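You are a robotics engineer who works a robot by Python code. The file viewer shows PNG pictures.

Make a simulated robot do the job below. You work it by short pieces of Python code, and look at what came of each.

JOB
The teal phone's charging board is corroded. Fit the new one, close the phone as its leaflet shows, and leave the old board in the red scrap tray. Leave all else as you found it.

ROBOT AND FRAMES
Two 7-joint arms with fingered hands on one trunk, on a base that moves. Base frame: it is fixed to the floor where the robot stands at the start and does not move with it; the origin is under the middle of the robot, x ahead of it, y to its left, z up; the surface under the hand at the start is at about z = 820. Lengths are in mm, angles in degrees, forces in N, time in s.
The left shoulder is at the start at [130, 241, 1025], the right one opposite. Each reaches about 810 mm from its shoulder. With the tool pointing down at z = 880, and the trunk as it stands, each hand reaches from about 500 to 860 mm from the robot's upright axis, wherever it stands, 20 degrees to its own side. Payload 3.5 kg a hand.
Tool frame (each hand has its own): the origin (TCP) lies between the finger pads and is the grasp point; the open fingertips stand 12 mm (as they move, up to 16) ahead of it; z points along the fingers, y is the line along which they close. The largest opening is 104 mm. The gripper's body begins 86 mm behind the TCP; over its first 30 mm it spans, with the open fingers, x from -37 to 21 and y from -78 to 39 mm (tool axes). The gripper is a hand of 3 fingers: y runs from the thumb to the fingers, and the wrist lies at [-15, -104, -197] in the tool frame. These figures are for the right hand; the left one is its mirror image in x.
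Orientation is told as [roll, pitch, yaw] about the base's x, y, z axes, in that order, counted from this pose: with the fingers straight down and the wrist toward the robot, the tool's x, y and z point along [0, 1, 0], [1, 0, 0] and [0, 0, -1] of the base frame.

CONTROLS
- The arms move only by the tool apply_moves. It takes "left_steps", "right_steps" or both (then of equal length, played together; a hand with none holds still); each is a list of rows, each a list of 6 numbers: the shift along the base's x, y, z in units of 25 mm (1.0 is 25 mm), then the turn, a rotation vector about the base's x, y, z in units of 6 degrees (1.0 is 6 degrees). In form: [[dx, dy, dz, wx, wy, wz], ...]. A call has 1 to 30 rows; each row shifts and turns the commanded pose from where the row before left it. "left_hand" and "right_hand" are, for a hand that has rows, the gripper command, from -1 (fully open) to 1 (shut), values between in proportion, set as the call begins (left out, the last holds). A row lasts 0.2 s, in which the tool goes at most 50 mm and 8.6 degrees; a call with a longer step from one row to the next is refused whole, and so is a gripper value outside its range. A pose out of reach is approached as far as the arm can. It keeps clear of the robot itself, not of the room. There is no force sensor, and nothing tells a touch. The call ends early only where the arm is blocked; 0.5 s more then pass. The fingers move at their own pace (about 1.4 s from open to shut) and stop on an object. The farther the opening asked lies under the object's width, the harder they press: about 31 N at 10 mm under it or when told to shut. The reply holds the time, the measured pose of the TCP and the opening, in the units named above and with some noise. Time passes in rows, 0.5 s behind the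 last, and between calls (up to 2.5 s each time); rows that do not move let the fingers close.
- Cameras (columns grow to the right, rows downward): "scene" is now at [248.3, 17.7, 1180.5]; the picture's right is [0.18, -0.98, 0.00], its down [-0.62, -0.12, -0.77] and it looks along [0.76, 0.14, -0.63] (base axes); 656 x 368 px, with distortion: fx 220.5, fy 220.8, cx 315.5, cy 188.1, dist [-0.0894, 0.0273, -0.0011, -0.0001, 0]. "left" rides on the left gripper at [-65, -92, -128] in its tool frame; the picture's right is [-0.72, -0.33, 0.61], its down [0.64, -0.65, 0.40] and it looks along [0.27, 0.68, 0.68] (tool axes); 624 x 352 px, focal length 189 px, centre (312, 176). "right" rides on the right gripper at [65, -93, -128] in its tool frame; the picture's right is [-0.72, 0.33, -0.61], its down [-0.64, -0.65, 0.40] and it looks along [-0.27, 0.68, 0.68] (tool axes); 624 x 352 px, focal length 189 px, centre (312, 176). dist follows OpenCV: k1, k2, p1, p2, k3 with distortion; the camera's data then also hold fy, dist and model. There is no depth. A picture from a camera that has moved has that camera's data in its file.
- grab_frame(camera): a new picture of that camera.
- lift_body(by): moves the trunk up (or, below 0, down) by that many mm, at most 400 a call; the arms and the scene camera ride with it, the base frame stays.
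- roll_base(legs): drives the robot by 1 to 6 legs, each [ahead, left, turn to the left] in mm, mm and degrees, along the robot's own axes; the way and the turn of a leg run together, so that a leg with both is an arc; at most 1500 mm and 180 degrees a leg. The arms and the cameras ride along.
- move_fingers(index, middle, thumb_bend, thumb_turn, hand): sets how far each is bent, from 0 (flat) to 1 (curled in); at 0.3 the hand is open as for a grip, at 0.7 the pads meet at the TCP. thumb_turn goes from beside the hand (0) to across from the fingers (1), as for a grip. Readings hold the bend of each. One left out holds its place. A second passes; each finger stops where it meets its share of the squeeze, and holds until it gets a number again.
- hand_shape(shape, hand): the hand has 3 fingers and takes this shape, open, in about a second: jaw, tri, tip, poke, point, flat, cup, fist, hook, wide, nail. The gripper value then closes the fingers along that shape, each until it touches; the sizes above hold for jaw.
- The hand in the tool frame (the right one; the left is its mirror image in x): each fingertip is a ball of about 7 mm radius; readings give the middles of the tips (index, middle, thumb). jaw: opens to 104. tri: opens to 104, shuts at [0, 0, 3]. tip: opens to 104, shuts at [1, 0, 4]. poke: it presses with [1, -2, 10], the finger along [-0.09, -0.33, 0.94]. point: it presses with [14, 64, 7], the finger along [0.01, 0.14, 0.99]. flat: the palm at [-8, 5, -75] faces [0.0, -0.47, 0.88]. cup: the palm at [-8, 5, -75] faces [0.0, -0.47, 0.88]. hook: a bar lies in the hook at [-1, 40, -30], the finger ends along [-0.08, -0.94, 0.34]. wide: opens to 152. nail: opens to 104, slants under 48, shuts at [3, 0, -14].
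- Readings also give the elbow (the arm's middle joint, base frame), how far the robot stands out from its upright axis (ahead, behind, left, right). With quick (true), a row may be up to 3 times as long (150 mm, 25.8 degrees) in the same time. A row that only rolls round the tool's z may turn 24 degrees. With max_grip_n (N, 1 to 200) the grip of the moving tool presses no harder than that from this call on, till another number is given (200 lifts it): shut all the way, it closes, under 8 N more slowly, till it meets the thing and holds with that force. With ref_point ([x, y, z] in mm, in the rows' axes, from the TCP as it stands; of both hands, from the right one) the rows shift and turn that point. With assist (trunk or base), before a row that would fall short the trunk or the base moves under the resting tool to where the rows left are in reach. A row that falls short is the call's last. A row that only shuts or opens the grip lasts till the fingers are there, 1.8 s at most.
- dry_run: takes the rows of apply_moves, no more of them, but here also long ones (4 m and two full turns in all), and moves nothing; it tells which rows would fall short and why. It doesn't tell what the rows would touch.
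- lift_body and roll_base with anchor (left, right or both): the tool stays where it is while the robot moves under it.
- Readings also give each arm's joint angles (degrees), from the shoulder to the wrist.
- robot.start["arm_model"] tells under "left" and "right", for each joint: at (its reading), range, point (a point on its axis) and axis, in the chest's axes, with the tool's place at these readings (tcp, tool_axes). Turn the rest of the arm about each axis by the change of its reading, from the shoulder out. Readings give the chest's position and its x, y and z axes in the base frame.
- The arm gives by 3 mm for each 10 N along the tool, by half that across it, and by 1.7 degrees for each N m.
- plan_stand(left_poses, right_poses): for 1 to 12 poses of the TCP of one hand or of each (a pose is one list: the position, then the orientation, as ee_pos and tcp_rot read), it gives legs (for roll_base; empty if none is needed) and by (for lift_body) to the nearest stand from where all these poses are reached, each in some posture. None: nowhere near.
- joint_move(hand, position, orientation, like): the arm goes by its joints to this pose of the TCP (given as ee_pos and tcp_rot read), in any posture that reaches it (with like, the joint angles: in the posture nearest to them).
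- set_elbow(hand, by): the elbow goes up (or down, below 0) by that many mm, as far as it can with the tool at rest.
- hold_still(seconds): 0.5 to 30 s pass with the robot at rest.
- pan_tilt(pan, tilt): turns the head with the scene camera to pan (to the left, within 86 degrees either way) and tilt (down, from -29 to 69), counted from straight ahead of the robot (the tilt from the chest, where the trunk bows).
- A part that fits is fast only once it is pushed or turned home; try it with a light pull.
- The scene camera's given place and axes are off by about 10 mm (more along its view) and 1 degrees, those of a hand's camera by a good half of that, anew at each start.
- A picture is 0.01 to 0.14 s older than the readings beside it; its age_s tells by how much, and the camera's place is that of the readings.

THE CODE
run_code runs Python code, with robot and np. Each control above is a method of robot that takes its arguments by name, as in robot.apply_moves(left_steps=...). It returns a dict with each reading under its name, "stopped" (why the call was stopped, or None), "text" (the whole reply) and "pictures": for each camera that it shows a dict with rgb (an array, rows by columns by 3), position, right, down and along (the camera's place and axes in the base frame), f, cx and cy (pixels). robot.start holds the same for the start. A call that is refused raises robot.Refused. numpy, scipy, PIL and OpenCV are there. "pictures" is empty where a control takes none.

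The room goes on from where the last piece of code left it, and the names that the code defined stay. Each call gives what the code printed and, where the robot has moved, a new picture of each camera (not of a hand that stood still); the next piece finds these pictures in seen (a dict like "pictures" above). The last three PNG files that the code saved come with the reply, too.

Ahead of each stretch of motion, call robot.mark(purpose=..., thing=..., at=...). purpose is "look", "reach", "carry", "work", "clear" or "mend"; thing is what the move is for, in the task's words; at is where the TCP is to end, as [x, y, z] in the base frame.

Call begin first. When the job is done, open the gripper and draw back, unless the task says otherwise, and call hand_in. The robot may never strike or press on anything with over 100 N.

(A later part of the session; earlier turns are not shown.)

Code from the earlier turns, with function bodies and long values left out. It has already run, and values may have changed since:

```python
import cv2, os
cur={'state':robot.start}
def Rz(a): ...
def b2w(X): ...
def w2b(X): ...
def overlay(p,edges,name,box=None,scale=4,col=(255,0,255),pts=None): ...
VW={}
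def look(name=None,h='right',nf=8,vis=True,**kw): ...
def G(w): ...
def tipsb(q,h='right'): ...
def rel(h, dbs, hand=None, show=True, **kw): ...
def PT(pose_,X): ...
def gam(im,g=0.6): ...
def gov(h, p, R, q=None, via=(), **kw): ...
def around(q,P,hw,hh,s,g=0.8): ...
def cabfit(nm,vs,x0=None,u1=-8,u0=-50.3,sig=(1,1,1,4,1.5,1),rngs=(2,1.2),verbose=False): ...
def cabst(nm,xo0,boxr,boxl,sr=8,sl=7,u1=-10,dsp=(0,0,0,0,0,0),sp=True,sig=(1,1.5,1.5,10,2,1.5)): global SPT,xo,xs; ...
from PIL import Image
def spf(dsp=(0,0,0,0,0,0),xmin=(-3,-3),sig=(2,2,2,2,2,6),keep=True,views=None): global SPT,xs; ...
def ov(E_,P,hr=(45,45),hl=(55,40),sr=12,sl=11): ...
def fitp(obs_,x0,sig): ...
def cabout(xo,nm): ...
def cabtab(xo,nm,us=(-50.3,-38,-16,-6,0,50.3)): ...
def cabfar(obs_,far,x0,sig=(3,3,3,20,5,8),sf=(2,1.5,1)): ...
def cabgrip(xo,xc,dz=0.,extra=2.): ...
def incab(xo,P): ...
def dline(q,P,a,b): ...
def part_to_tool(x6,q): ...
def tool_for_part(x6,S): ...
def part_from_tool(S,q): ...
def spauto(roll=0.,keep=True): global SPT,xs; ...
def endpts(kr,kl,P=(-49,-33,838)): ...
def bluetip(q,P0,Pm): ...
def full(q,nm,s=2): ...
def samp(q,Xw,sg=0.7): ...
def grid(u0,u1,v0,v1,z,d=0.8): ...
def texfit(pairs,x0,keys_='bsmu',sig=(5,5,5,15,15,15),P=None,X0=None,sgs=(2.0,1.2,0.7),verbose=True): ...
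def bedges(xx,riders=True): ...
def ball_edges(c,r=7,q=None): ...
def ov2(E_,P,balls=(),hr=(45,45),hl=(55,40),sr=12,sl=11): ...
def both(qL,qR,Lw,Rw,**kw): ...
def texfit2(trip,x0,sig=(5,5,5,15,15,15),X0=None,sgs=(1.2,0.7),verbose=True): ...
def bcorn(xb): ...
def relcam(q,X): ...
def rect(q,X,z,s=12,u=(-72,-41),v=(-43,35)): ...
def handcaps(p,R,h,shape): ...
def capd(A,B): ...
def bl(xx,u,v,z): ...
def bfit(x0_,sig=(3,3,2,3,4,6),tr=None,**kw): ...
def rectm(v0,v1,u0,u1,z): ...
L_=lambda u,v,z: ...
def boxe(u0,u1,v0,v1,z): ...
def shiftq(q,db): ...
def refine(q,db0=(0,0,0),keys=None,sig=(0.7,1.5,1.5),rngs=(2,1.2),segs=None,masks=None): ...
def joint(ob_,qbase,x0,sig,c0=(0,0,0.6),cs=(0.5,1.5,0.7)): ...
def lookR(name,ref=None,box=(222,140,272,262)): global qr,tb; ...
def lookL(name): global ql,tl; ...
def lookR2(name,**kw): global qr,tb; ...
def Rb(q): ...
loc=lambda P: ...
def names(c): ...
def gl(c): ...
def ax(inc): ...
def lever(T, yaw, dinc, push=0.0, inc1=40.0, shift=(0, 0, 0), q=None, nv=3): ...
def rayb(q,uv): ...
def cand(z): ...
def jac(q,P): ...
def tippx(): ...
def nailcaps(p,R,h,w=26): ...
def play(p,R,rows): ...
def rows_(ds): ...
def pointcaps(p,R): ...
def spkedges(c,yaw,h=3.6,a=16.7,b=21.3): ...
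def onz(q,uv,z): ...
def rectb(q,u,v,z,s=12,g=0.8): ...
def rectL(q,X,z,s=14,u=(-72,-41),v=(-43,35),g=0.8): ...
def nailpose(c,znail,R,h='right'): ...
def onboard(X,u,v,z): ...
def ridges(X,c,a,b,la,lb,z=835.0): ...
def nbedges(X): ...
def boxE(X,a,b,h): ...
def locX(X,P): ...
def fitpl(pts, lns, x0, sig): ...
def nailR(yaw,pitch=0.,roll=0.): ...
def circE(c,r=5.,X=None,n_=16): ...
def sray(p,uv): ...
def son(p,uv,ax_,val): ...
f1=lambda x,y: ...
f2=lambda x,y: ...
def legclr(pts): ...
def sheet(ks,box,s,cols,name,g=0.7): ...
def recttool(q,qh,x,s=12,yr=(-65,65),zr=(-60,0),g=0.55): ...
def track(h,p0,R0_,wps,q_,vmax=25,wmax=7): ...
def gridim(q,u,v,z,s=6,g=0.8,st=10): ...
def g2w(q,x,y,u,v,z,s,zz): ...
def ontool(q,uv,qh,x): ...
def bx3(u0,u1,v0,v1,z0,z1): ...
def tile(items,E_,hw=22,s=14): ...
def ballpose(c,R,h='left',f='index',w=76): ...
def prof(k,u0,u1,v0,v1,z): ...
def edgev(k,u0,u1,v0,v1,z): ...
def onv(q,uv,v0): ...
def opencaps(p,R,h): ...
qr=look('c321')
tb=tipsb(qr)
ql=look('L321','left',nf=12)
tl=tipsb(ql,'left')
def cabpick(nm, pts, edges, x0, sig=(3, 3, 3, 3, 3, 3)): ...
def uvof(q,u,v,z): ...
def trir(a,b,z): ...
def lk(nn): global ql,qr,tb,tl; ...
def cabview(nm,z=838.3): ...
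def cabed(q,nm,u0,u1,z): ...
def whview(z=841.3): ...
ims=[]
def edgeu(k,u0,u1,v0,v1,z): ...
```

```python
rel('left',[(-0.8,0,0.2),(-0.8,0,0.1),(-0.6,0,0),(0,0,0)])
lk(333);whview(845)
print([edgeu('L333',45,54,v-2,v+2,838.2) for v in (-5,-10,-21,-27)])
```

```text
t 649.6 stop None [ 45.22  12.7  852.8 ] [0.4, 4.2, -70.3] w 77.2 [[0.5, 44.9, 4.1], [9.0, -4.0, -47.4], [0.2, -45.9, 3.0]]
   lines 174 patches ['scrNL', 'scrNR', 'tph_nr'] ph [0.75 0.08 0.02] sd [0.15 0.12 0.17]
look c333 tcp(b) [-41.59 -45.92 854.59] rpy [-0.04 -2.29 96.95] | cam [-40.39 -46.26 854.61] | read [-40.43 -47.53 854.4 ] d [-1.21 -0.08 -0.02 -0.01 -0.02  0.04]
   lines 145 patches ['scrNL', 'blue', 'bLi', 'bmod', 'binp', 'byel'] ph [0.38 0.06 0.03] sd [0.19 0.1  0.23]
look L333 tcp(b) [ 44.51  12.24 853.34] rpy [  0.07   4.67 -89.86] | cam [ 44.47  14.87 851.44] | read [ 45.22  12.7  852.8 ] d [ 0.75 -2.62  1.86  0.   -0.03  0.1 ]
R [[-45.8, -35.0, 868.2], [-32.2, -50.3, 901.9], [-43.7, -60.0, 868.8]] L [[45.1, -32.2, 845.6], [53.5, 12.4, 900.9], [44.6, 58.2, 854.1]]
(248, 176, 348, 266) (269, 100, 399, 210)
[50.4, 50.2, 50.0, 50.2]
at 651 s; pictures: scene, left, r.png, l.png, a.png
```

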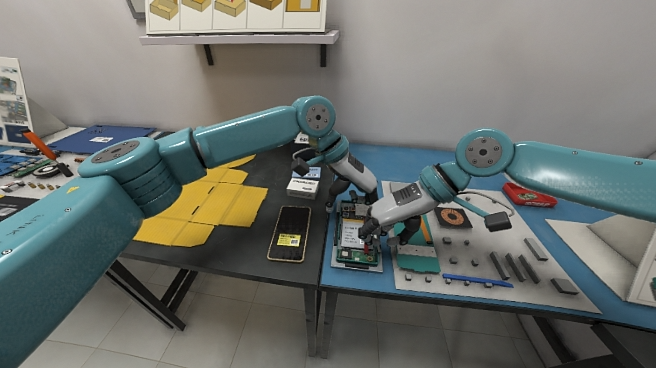

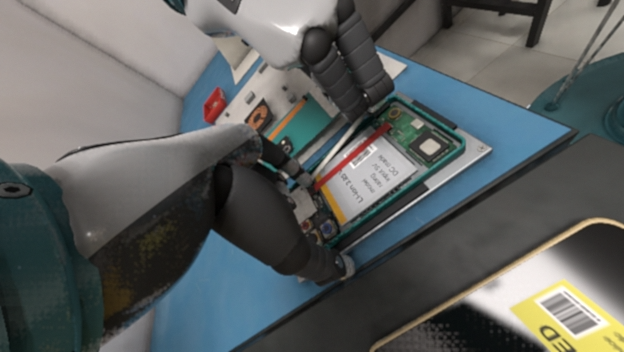

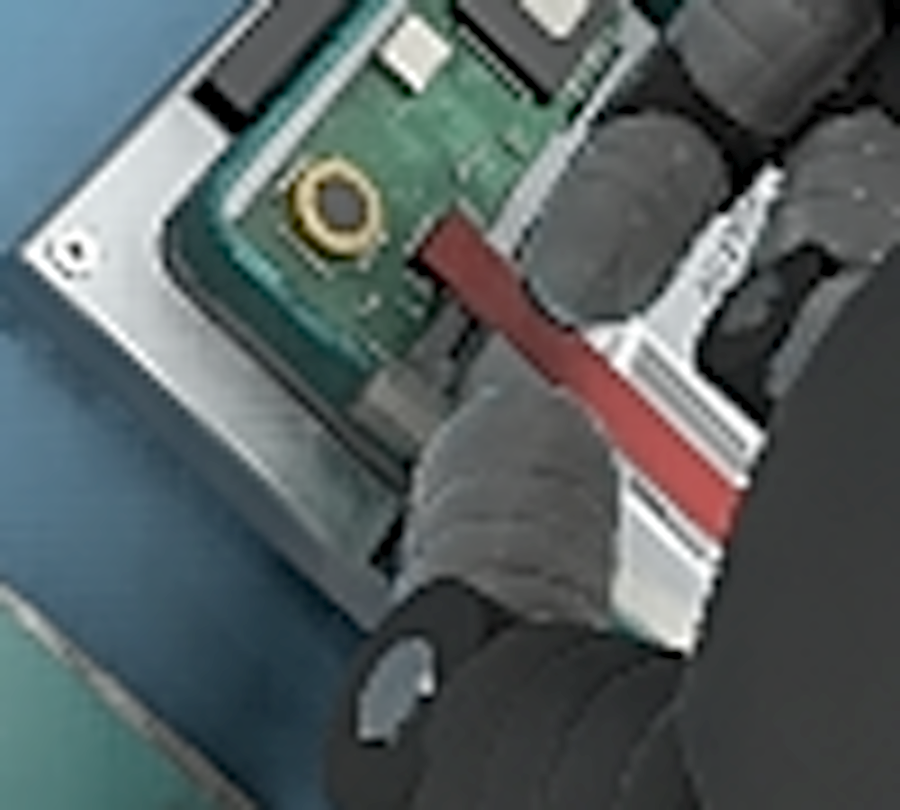

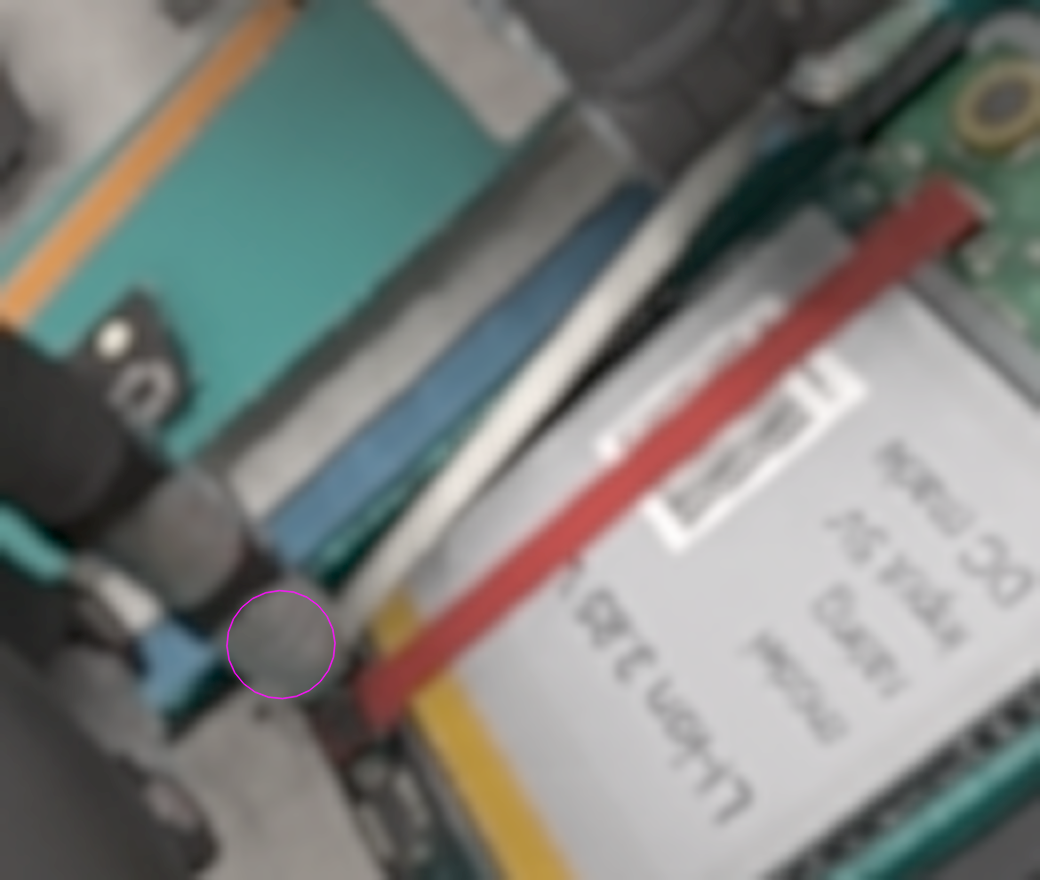

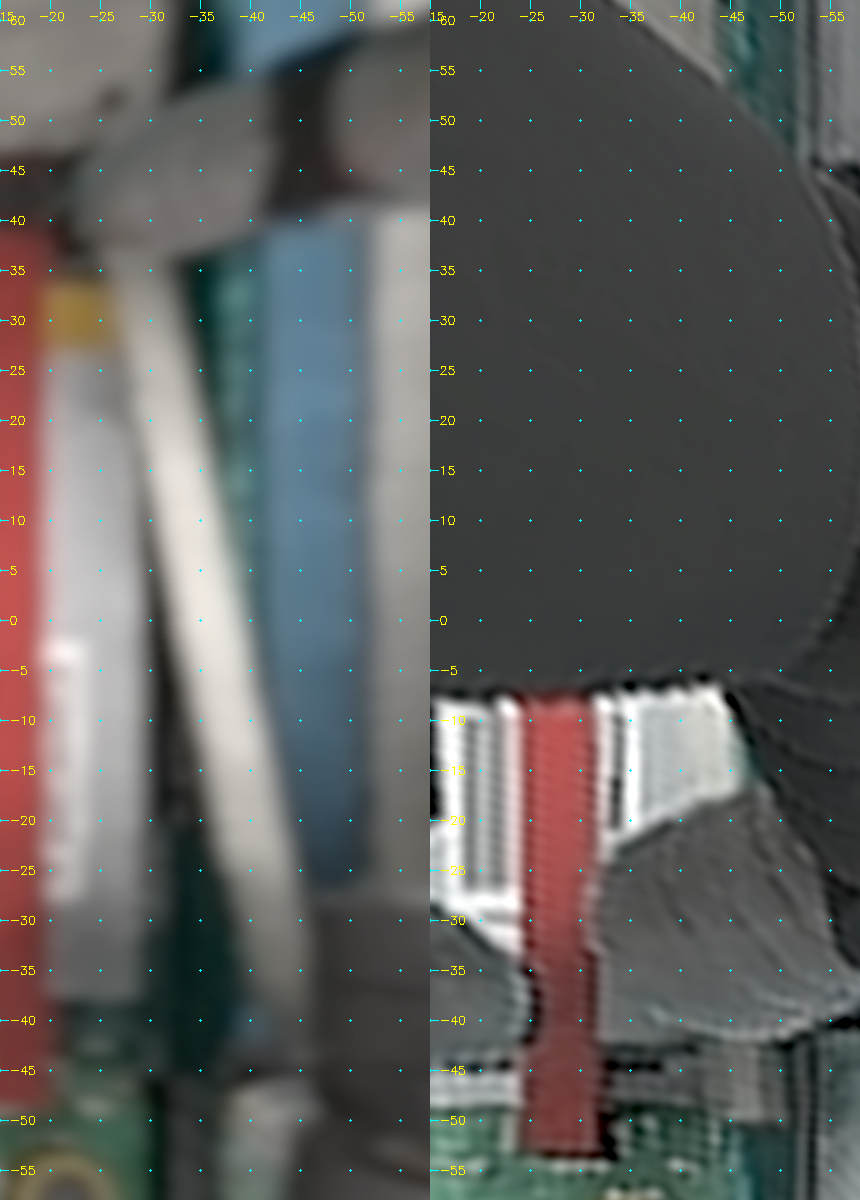

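```python
mid=(tb[0]+tb[2])/2;d=np.array([-47.3,-45.2,853.5])-mid;print(d)
robot.mark(purpose='reach',thing='white cable',at=[float(x) for x in b2w(w2b(qr['tcp'])+d)])
rel('right',[d*0.3,d*0.45,d*0.25])
lk(334)
xw=np.array([-0.6,-39.0,841.7,0,4.1,7.4]);print(w2b(PT(xw,[[-50.3,0,0],[50.3,0,0]])))
_,b1=around(qr,np.array([-47,-45,846.]),35,32,1);print(b1);Image.fromarray(gam(overlay(qr,cabout(xw,'white')+ball_edges(tb[0],7,qr)+ball_edges(tb[2],7,qr),None,b1,14),0.6)).save('r.png')
_,b2=around(ql,np.array([-25,-40,846.]),50,42,1);print(b2);Image.fromarray(gam(overlay(ql,cabout(xw,'white')+ball_edges(tb[0],7,ql)+ball_edges(tb[2],7,ql),None,b2,10),0.6)).save('l.png')
```

```text
[ -2.56   2.27 -14.95]
t 651.6 stop None [-43.59 -45.05 838.2 ] [0.1, -2.3, 116.3] w 10.2 [[2.8, 11.9, -13.1], [-8.8, -3.6, -47.5], [3.8, -13.1, -14.7]]
   lines 181 patches ['scrNR', 'tph_nr'] ph [0.75 0.08 0.02] sd [0.14 0.1  0.14]
look c334 tcp(b) [-44.76 -42.73 838.57] rpy [ 0.1  -2.32 97.  ] | cam [-43.75 -43.14 838.57] | read [-43.59 -45.05 838.2 ] d [-1.18  0.06 -0.   -0.   -0.02 -0.03]
   lines 143 patches ['scrNL', 'blue', 'bLi', 'bmod', 'binp', 'byel'] ph [0.36 0.1  0.05] sd [0.19 0.11 0.21]
look L334 tcp(b) [ 44.52  12.06 853.49] rpy [  0.06   4.73 -89.91] | cam [ 44.44  14.68 851.65] | read [ 44.75  13.5  851.  ] d [ 0.81 -2.52  1.79 -0.02 -0.02  0.09]
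R [[-48.9, -31.8, 852.1], [-35.3, -47.1, 885.9], [-46.8, -56.8, 852.7]] L [[45.1, -32.3, 845.7], [53.5, 12.2, 901.1], [44.6, 58.1, 854.3]]
[[-50.35 -45.46 845.3 ]
 [ 49.15 -32.54 838.1 ]]
(270, 186, 340, 250)
(302, 86, 402, 170)
at 652 s; pictures: scene, right, r.png, l.png
```

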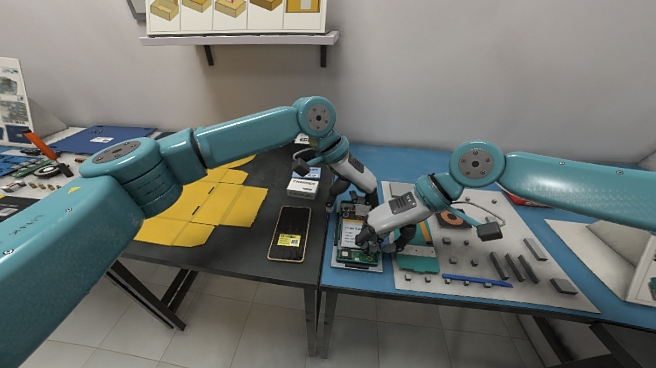

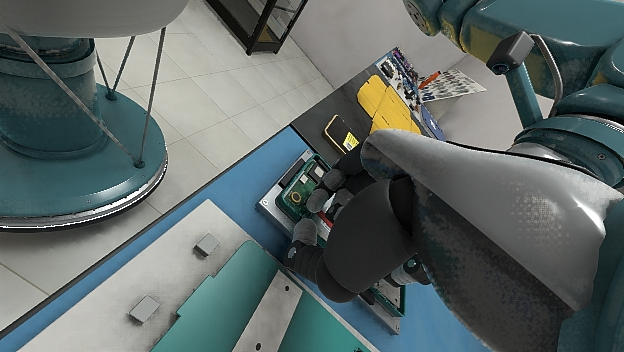

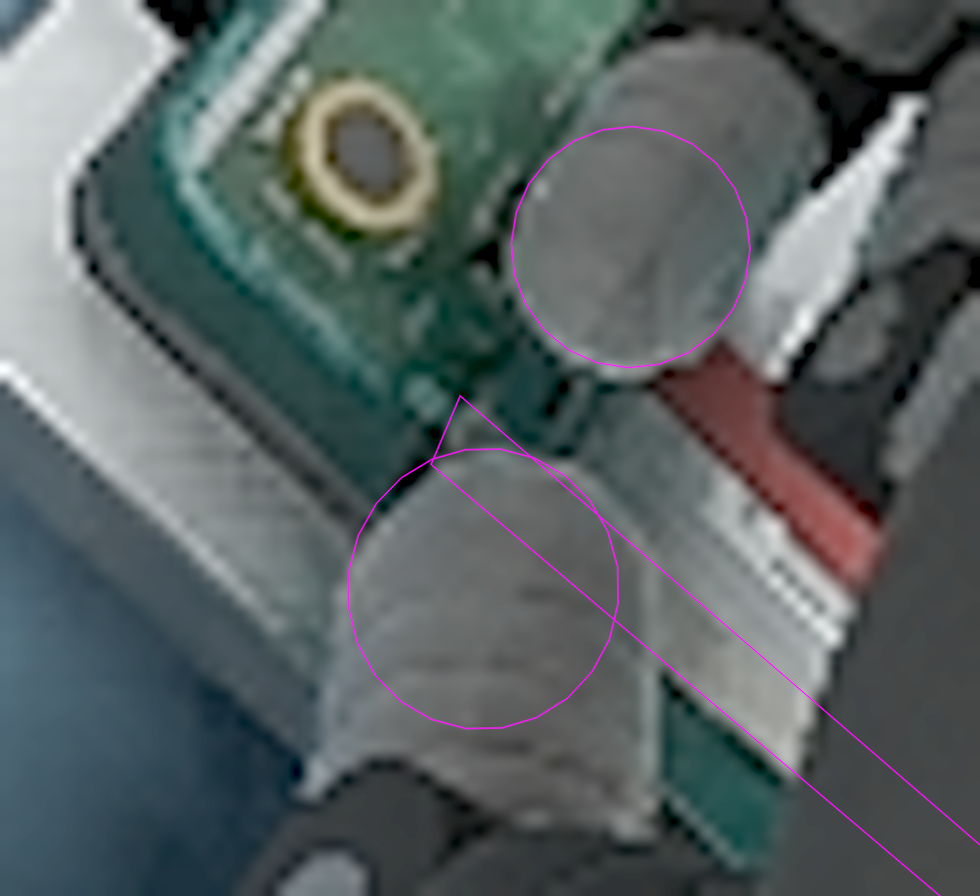

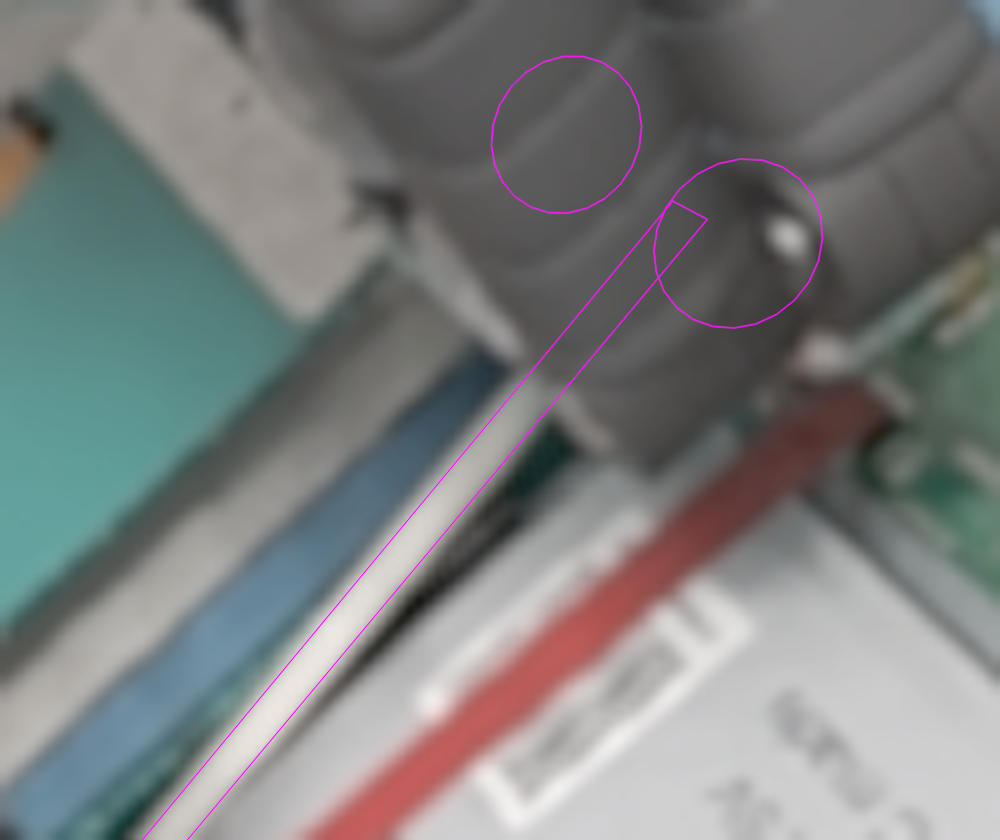

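```python
rel('right',[(0.4,-0.6,-1.0),(0,0,-0.9),(0,0,0)])
robot.mark(purpose='reach',thing='white cable',at=[float(x) for x in cur['state']['right_ee_pos']])
rel('right',[(0,0,0)]*3,hand=1,max_grip_n=4)
lk(335)
_,b1=around(qr,np.array([-47,-45,846.]),35,32,1);print(b1);Image.fromarray(gam(overlay(qr,cabout(xw,'white'),None,b1,14),0.6)).save('r.png')
_,b2=around(ql,np.array([0,-40,846.]),60,52,1);print(b2);Image.fromarray(gam(overlay(ql,cabout(xw,'white'),None,b2,9),0.6)).save('l.png')
```

```text
t 652.3 stop None [-43.81 -45.08 838.3 ] [0.0, -2.3, 116.3] w 10.2 [[2.8, 11.9, -13.1], [-8.8, -3.6, -47.5], [3.8, -13.1, -14.7]]
t 653.8 stop None [-43.81 -45.08 838.3 ] [0.0, -2.3, 116.3] w 0.0 [[3.9, 5.5, -13.9], [-8.8, -4.6, -50.9], [3.0, -7.2, -16.3]]
   lines 180 patches ['scrNR', 'tph_nr'] ph [0.75 0.08 0.02] sd [0.14 0.1  0.14]
look c335 tcp(b) [-44.68 -43.29 837.42] rpy [ 0.08 -2.32 96.98] | cam [-44.38 -44.22 836.56] | read [-43.81 -45.08 838.3 ] d [-0.6   0.74  0.83  0.01 -0.   -0.  ]
   lines 143 patches ['scrNL', 'blue', 'bLi', 'bmod', 'binp', 'byel'] ph [ 0.28 -0.39  0.08] sd [0.19 0.11 0.22]
look L335 tcp(b) [ 44.52  12.12 853.52] rpy [  0.09   4.74 -89.9 ] | cam [ 44.49  14.7  851.66] | read [ 44.75  13.5  851.1 ] d [ 0.75 -2.52  1.82 -0.01 -0.03  0.08]
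R [[-49.1, -38.9, 851.5], [-35.1, -48.8, 888.1], [-46.7, -51.5, 853.4]] L [[45.1, -32.3, 845.7], [53.5, 12.2, 901.1], [44.6, 58.1, 854.3]]
(271, 185, 341, 249)
(272, 93, 392, 197)
at 654 s; pictures: scene, right, r.png, l.png
```

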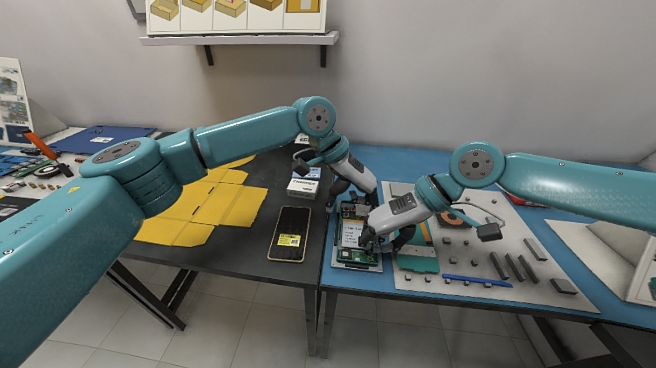

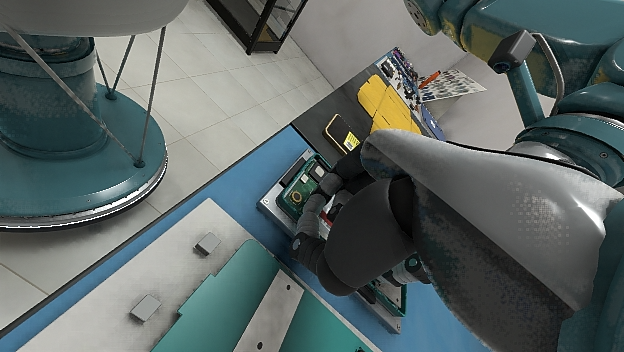

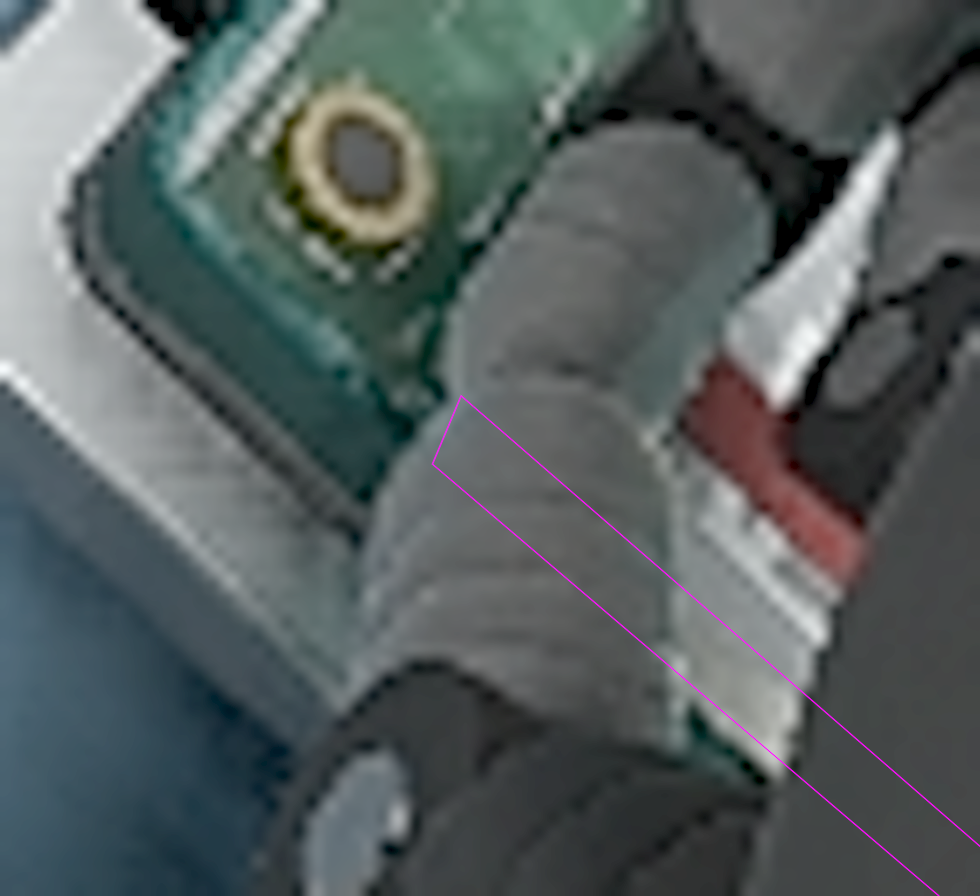

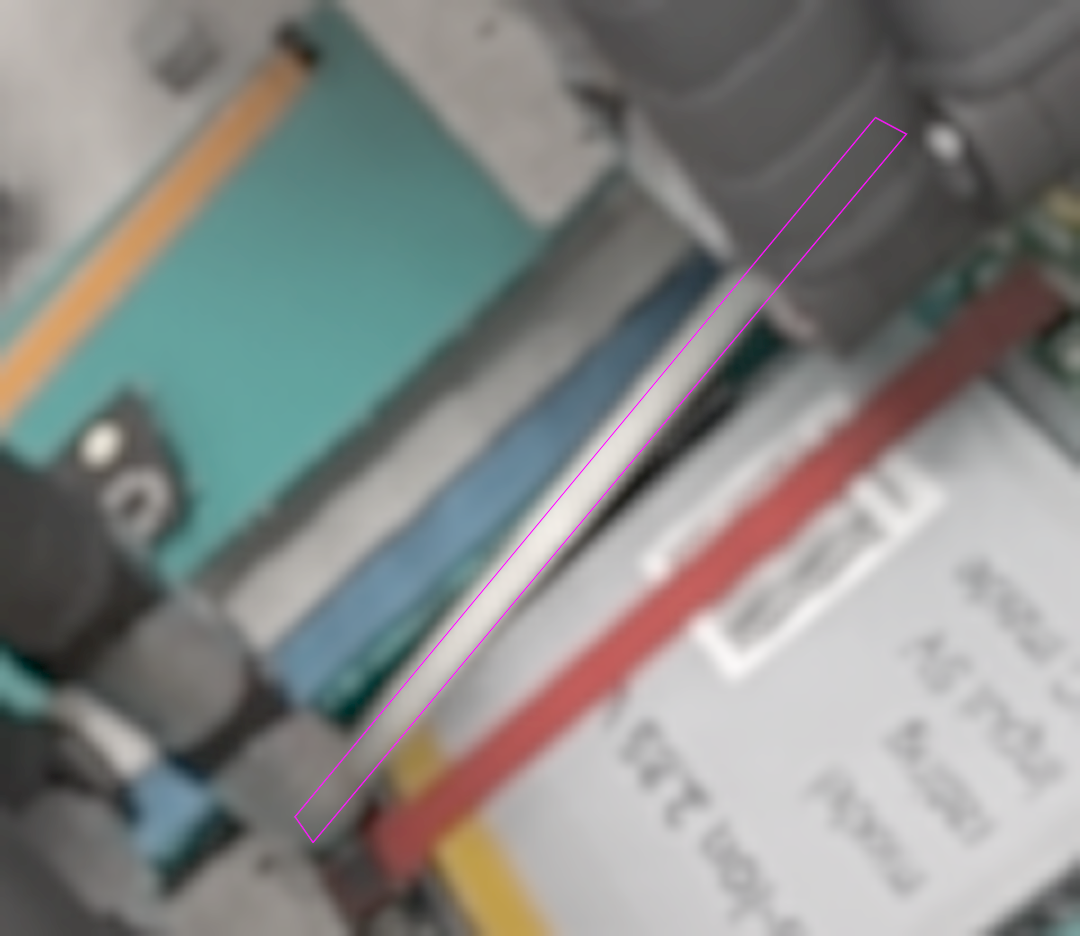

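```python
Rr=nailR(97,-5.8);mt=np.array([3.4,-0.8,-15.1]);pr_=b2w(np.array([-47.6,-45.4,850.2]))-Rr@mt;print(w2b(pr_),w2b(qr['tcp']+qr['Rt']@mt))
robot.mark(purpose='mend',thing='white cable',at=[float(x) for x in pr_])
rel('right',[(0,0,0)],hand=G(10))
gov('right',pr_,Rr,qr,vmax=1.5,wmax=2)
qr=look('c336');tb=tipsb(qr);print(tb)
_,b1=around(qr,np.array([-47,-45,846.]),35,32,1);print(b1);Image.fromarray(gam(overlay(qr,cabout(xw,'white'),None,b1,14),0.6)).save('r.png')
```

```text
[-44.51 -42.68 835.26] [-47.86 -45.1  852.48]
t 654.6 stop None [-43.75 -45.2  838.3 ] [0.0, -2.3, 116.3] w 10.2 [[2.8, 12.6, -14.6], [-8.7, -2.9, -48.7], [1.5, -12.5, -14.4]]
t 655.7 [-42.91 -43.7  834.1 ] [-0.2, -5.8, 116.4] w 10.0 [[2.8, 12.6, -14.6], [-8.4, -4.2, -46.6], [1.5, -12.5, -14.4]] [0.74, 0.93, 0.5, 1.0]
   lines 185 patches ['scrNR', 'tph_nr'] ph [0.75 0.08 0.02] sd [0.13 0.1  0.21]
look c336 tcp(b) [-43.83 -42.31 835.52] rpy [-0.28 -5.71 96.98] | cam [-43.4  -43.28 835.83] | read [-42.91 -43.7  834.1 ] d [-0.76  0.77 -0.32  0.01  0.   -0.03]
[[-48.03 -31.66 851.29]
 [-34.64 -50.07 881.52]
 [-43.7  -56.27 848.6 ]]
(271, 184, 341, 248)
at 656 s; pictures: scene, right, left, r.png
```

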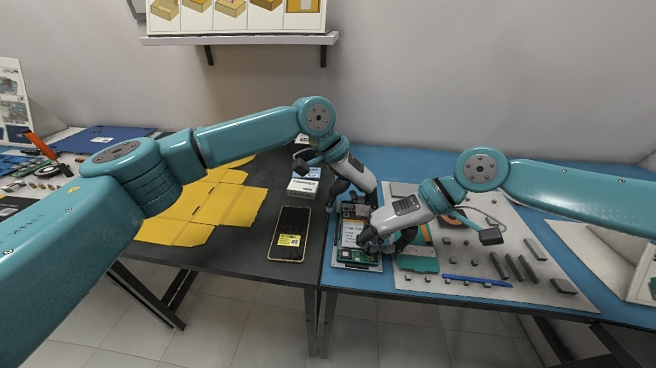

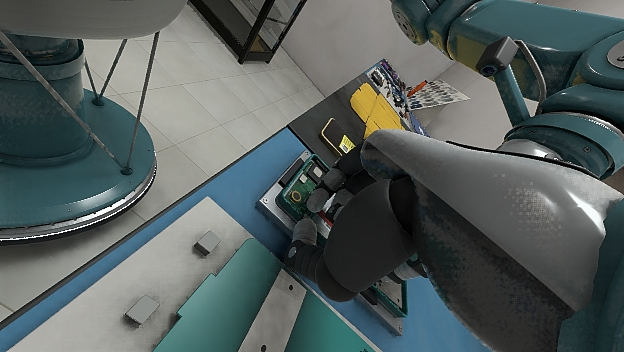

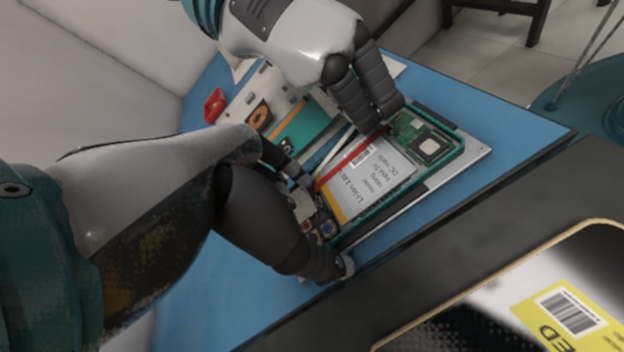

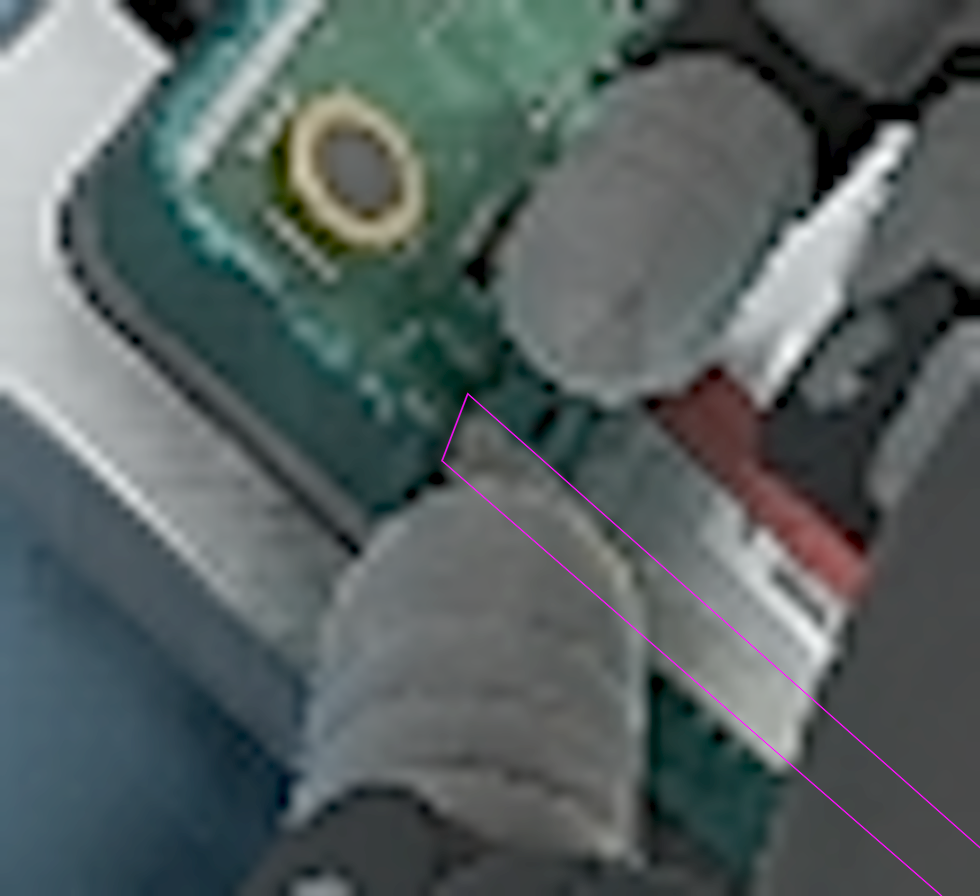

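```python
rel('right',[(-1.0,-0.8,0),(0,0,0)],show=False)
rel('right',[(0,0,0)]*3,hand=1,max_grip_n=4)
lk(337)
_,b1=around(qr,np.array([-47,-45,846.]),35,32,1);print(b1);Image.fromarray(gam(overlay(qr,cabout(xw,'white'),None,b1,14),0.6)).save('r.png')
_,b2=around(ql,np.array([0,-40,846.]),60,52,1);print(b2);Image.fromarray(gam(overlay(ql,cabout(xw,'white'),None,b2,9),0.6)).save('l.png')
```

```text
t 657.8 stop None [-43.37 -45.33 834.1 ] [-0.3, -5.7, 116.5] w 1.2 [[4.4, 6.8, -13.5], [-8.3, -3.7, -54.4], [3.5, -9.0, -15.4]]
   lines 179 patches ['scrNR', 'tph_nr'] ph [0.75 0.08 0.02] sd [0.13 0.09 0.18]
look c337 tcp(b) [-45.75 -43.16 835.11] rpy [-0.28 -5.8  97.  ] | cam [-44.93 -41.99 835.54] | read [-43.37 -45.33 834.1 ] d [-0.48 -1.33 -0.4  -0.02 -0.02 -0.03]
   lines 144 patches ['scrNL', 'blue', 'bLi', 'bmod', 'binp', 'byel'] ph [ 0.29 -0.42  0.09] sd [0.19 0.11 0.23]
look L337 tcp(b) [ 44.79  12.19 853.94] rpy [  0.16   4.68 -89.87] | cam [ 44.74  13.75 853.27] | read [ 44.98  13.53 851.3 ] d [ 0.44 -1.64  0.66 -0.    0.    0.13]
R [[-50.8, -38.3, 849.2], [-36.7, -51.3, 888.9], [-48.0, -54.0, 849.5]] L [[44.5, -31.6, 846.0], [53.7, 12.3, 901.5], [44.9, 58.2, 854.7]]
(274, 184, 344, 248)
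(273, 93, 393, 197)
at 658 s; pictures: scene, right, r.png, l.png
```

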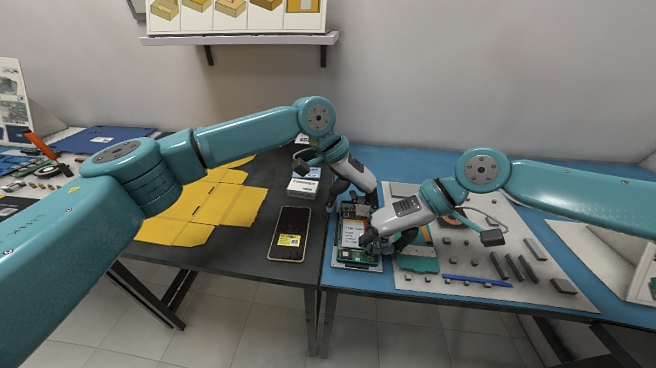

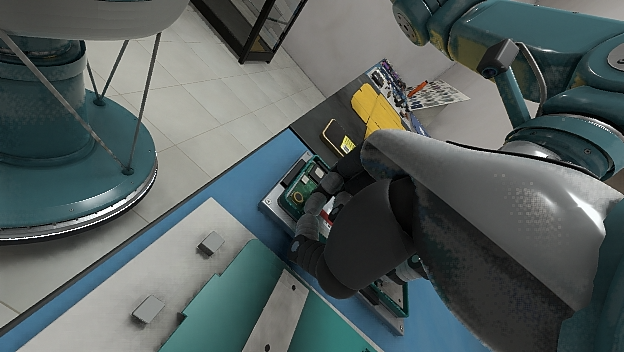

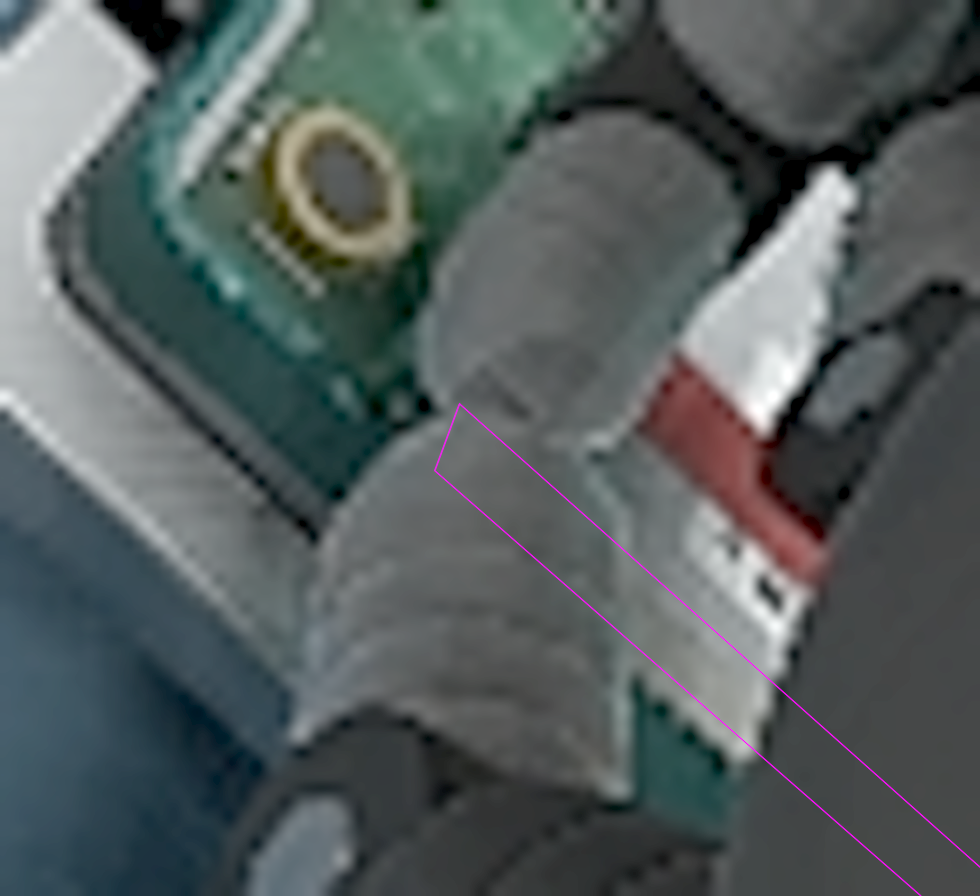

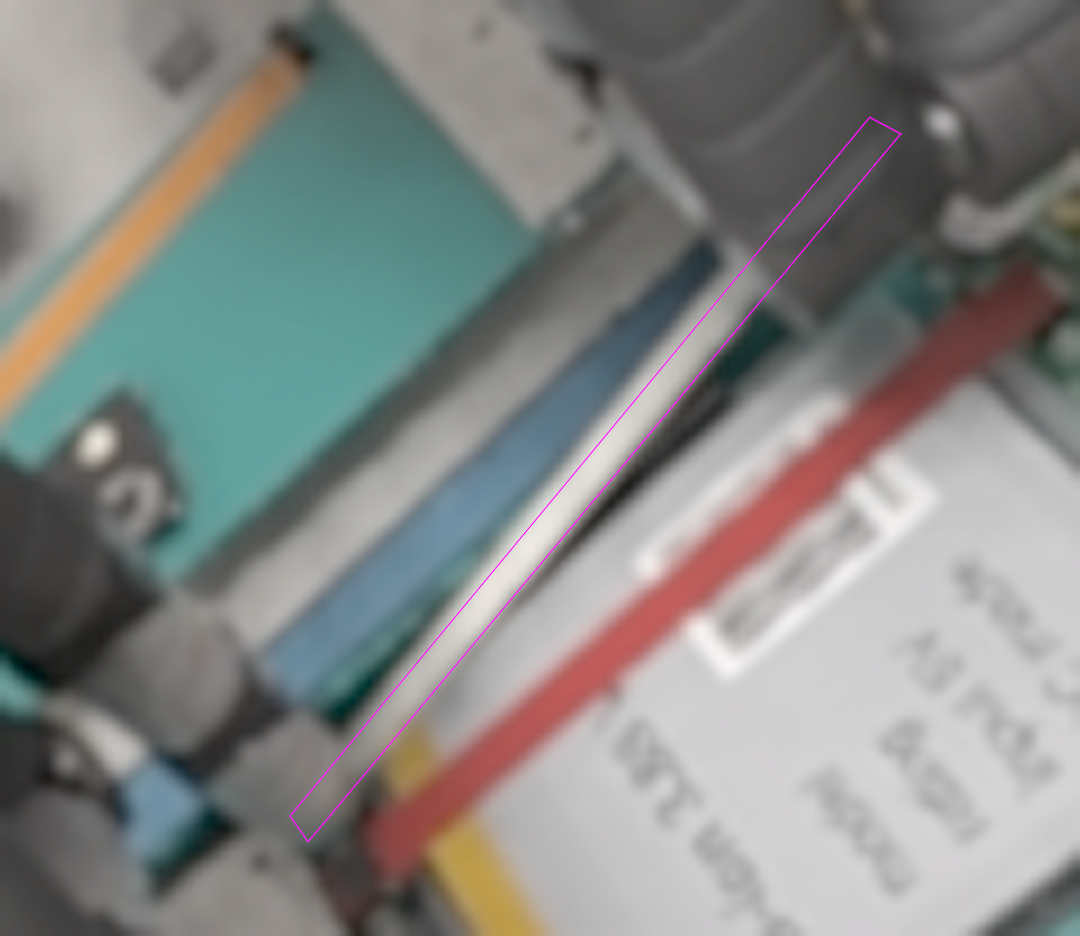

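```python
piv=b2w(np.array([47.,-33.2,838.]))
def swing(q,a,dz): 
    Rr=Rz(a);return (piv+Rr@(q['tcp']-piv)+[0,0,dz],Rr@q['Rt'])
W=[swing(qr,-1.0,1.0),swing(qr,-4,1.2),swing(qr,-7.3,1.0)]
gov('right',W[-1][0],W[-1][1],qr,via=W[:-1],vmax=3,wmax=2,mark=('carry','white cable'))
lk(338)
xs=np.array([-0.35,-33.4,841.5,0,4.1,0])
_,b1=around(qr,np.array([-47,-35,846.]),35,32,1);print(b1);Image.fromarray(gam(overlay(qr,cabout(xs,'white'),None,b1,14),0.6)).save('r.png')
_,b2=around(ql,np.array([0,-35,846.]),60,52,1);print(b2);Image.fromarray(gam(overlay(ql,cabout(xs,'white'),None,b2,9),0.6)).save('l.png')
```

```text
t 659.5 [-44.76 -34.15 836.8 ] [-0.2, -5.9, 109.1] w 1.1 [[3.4, 5.1, -14.8], [-8.4, -2.8, -54.5], [3.9, -11.1, -15.0]] [0.76, 0.98, 0.5, 1.0]
   lines 150 patches ['scrNR', 'tph_nr'] ph [0.75 0.08 0.02] sd [0.14 0.11 0.22]
look c338 tcp(b) [-45.98 -34.02 837.07] rpy [-0.17 -5.83 89.87] | cam [-45.71 -33.94 836.82] | read [-44.76 -34.15 836.8 ] d [-0.31 -0.15  0.24  0.    0.   -0.05]
   lines 143 patches ['scrNL', 'blue', 'bLi', 'bmod', 'binp', 'byel'] ph [0.5  0.06 0.04] sd [0.2  0.1  0.23]
look L338 tcp(b) [ 44.25  11.6  853.59] rpy [  0.04   4.72 -89.93] | cam [ 44.33  12.64 851.73] | read [ 44.49  13.06 851.2 ] d [ 0.07 -1.18  1.8  -0.   -0.04  0.12]
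R [[-49.4, -30.4, 852.3], [-37.8, -42.4, 891.0], [-50.0, -46.6, 850.9]] L [[44.1, -33.9, 845.8], [53.2, 11.7, 901.2], [44.4, 57.6, 854.4]]
(273, 185, 343, 249)
(275, 97, 395, 201)
at 659 s; pictures: scene, right, r.png, l.png
```

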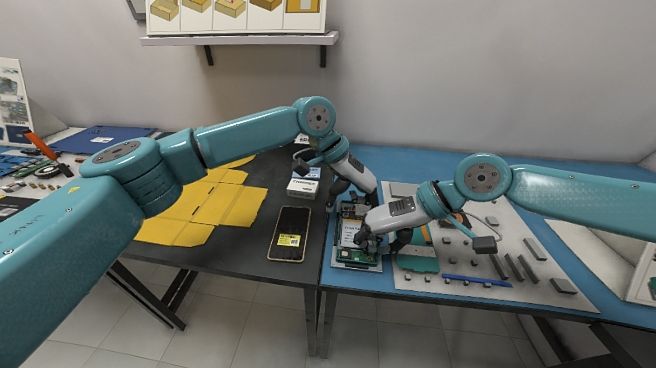

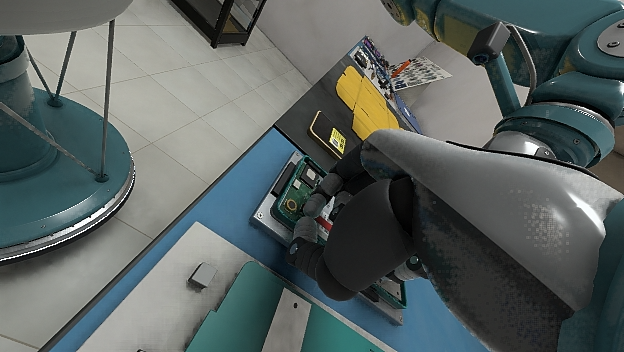

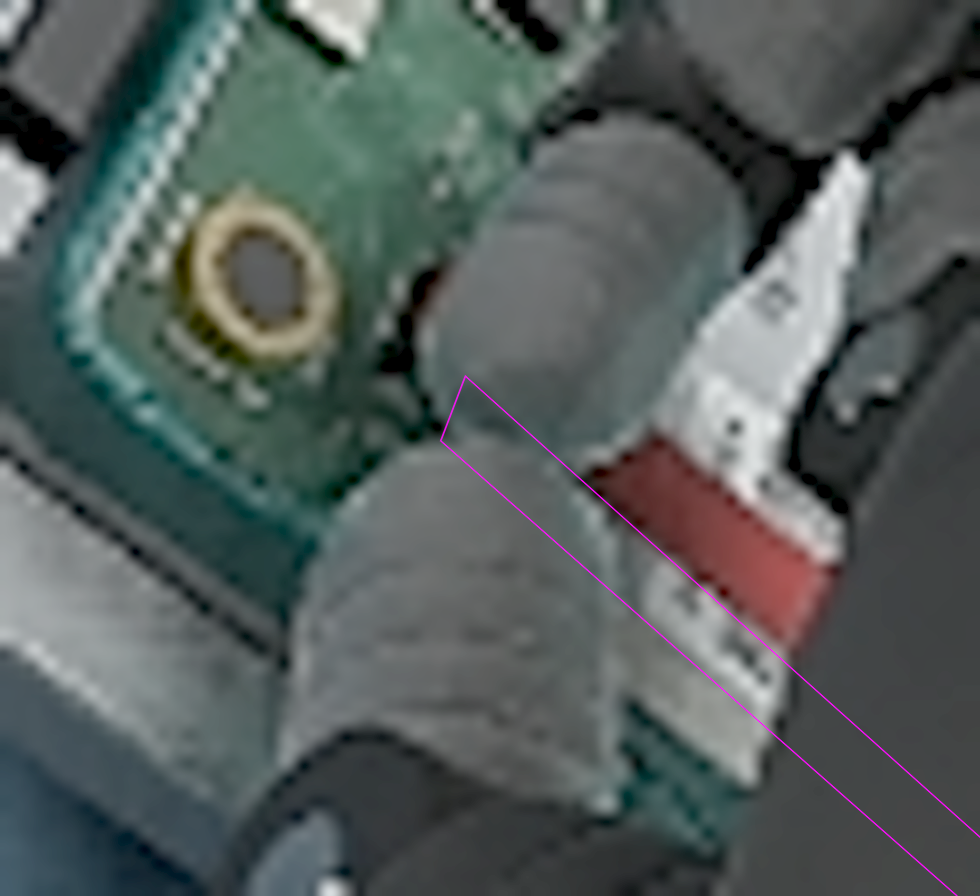

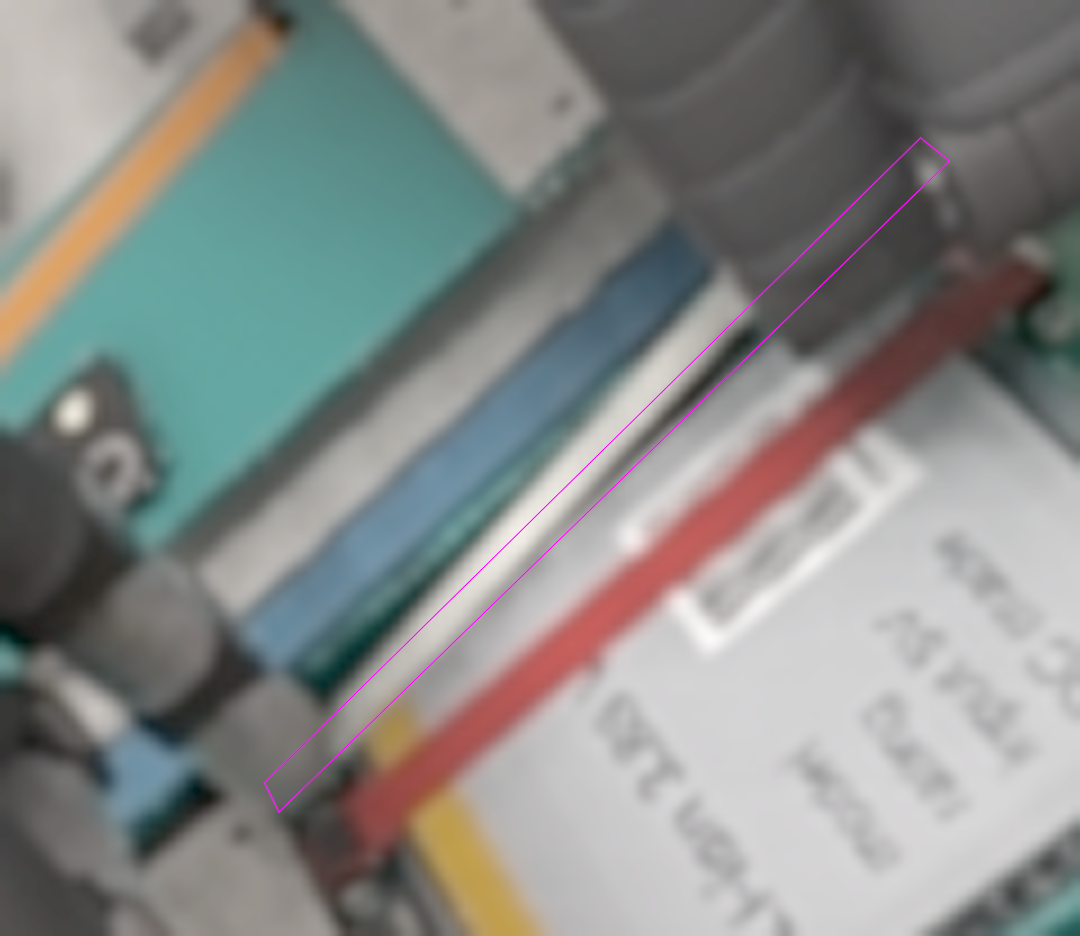

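```python
rel('right',[(0,1.6,0),(0,1.9,0),(0,1.5,-0.3),(0,0,0)])
lk(339)
_,b1=around(qr,np.array([-47,-35,846.]),35,32,1);print(b1);Image.fromarray(gam(overlay(qr,cabout(xs,'white'),None,b1,14),0.6)).save('r.png')
_,b2=around(ql,np.array([0,-35,846.]),60,52,1);print(b2);Image.fromarray(gam(overlay(ql,cabout(xs,'white'),None,b2,9),0.6)).save('l.png')
```

```text
t 660.4 stop None [-44.58 -29.98 835.8 ] [-0.2, -5.9, 109.1] w 1.1 [[3.4, 5.1, -14.8], [-8.4, -2.8, -54.5], [4.0, -12.3, -14.2]]
   lines 152 patches ['scrNR', 'tph_nr'] ph [0.75 0.08 0.02] sd [0.13 0.1  0.2 ]
look c339 tcp(b) [-45.76 -29.34 835.56] rpy [-0.19 -5.86 89.75] | cam [-46.16 -30.4  835.58] | read [-44.58 -29.98 835.8 ] d [-0.02  1.12 -0.05  0.01 -0.01 -0.01]
   lines 143 patches ['scrNL', 'blue', 'bLi', 'bmod', 'binp', 'byel'] ph [0.69 0.18 0.03] sd [0.2  0.1  0.22]
look L339 tcp(b) [ 44.32  11.26 853.05] rpy [  0.06   4.79 -89.93] | cam [ 44.53  12.31 851.22] | read [ 45.56  12.48 850.6 ] d [-0.03 -1.16  1.75 -0.03 -0.04  0.11]
R [[-49.2, -25.8, 850.8], [-37.6, -37.7, 889.5], [-49.9, -43.0, 848.4]] L [[44.9, -33.4, 845.8], [53.3, 11.3, 900.6], [44.5, 57.3, 853.9]]
(272, 189, 342, 253)
(274, 97, 394, 201)
at 660 s; pictures: scene, right, left, r.png, l.png
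```

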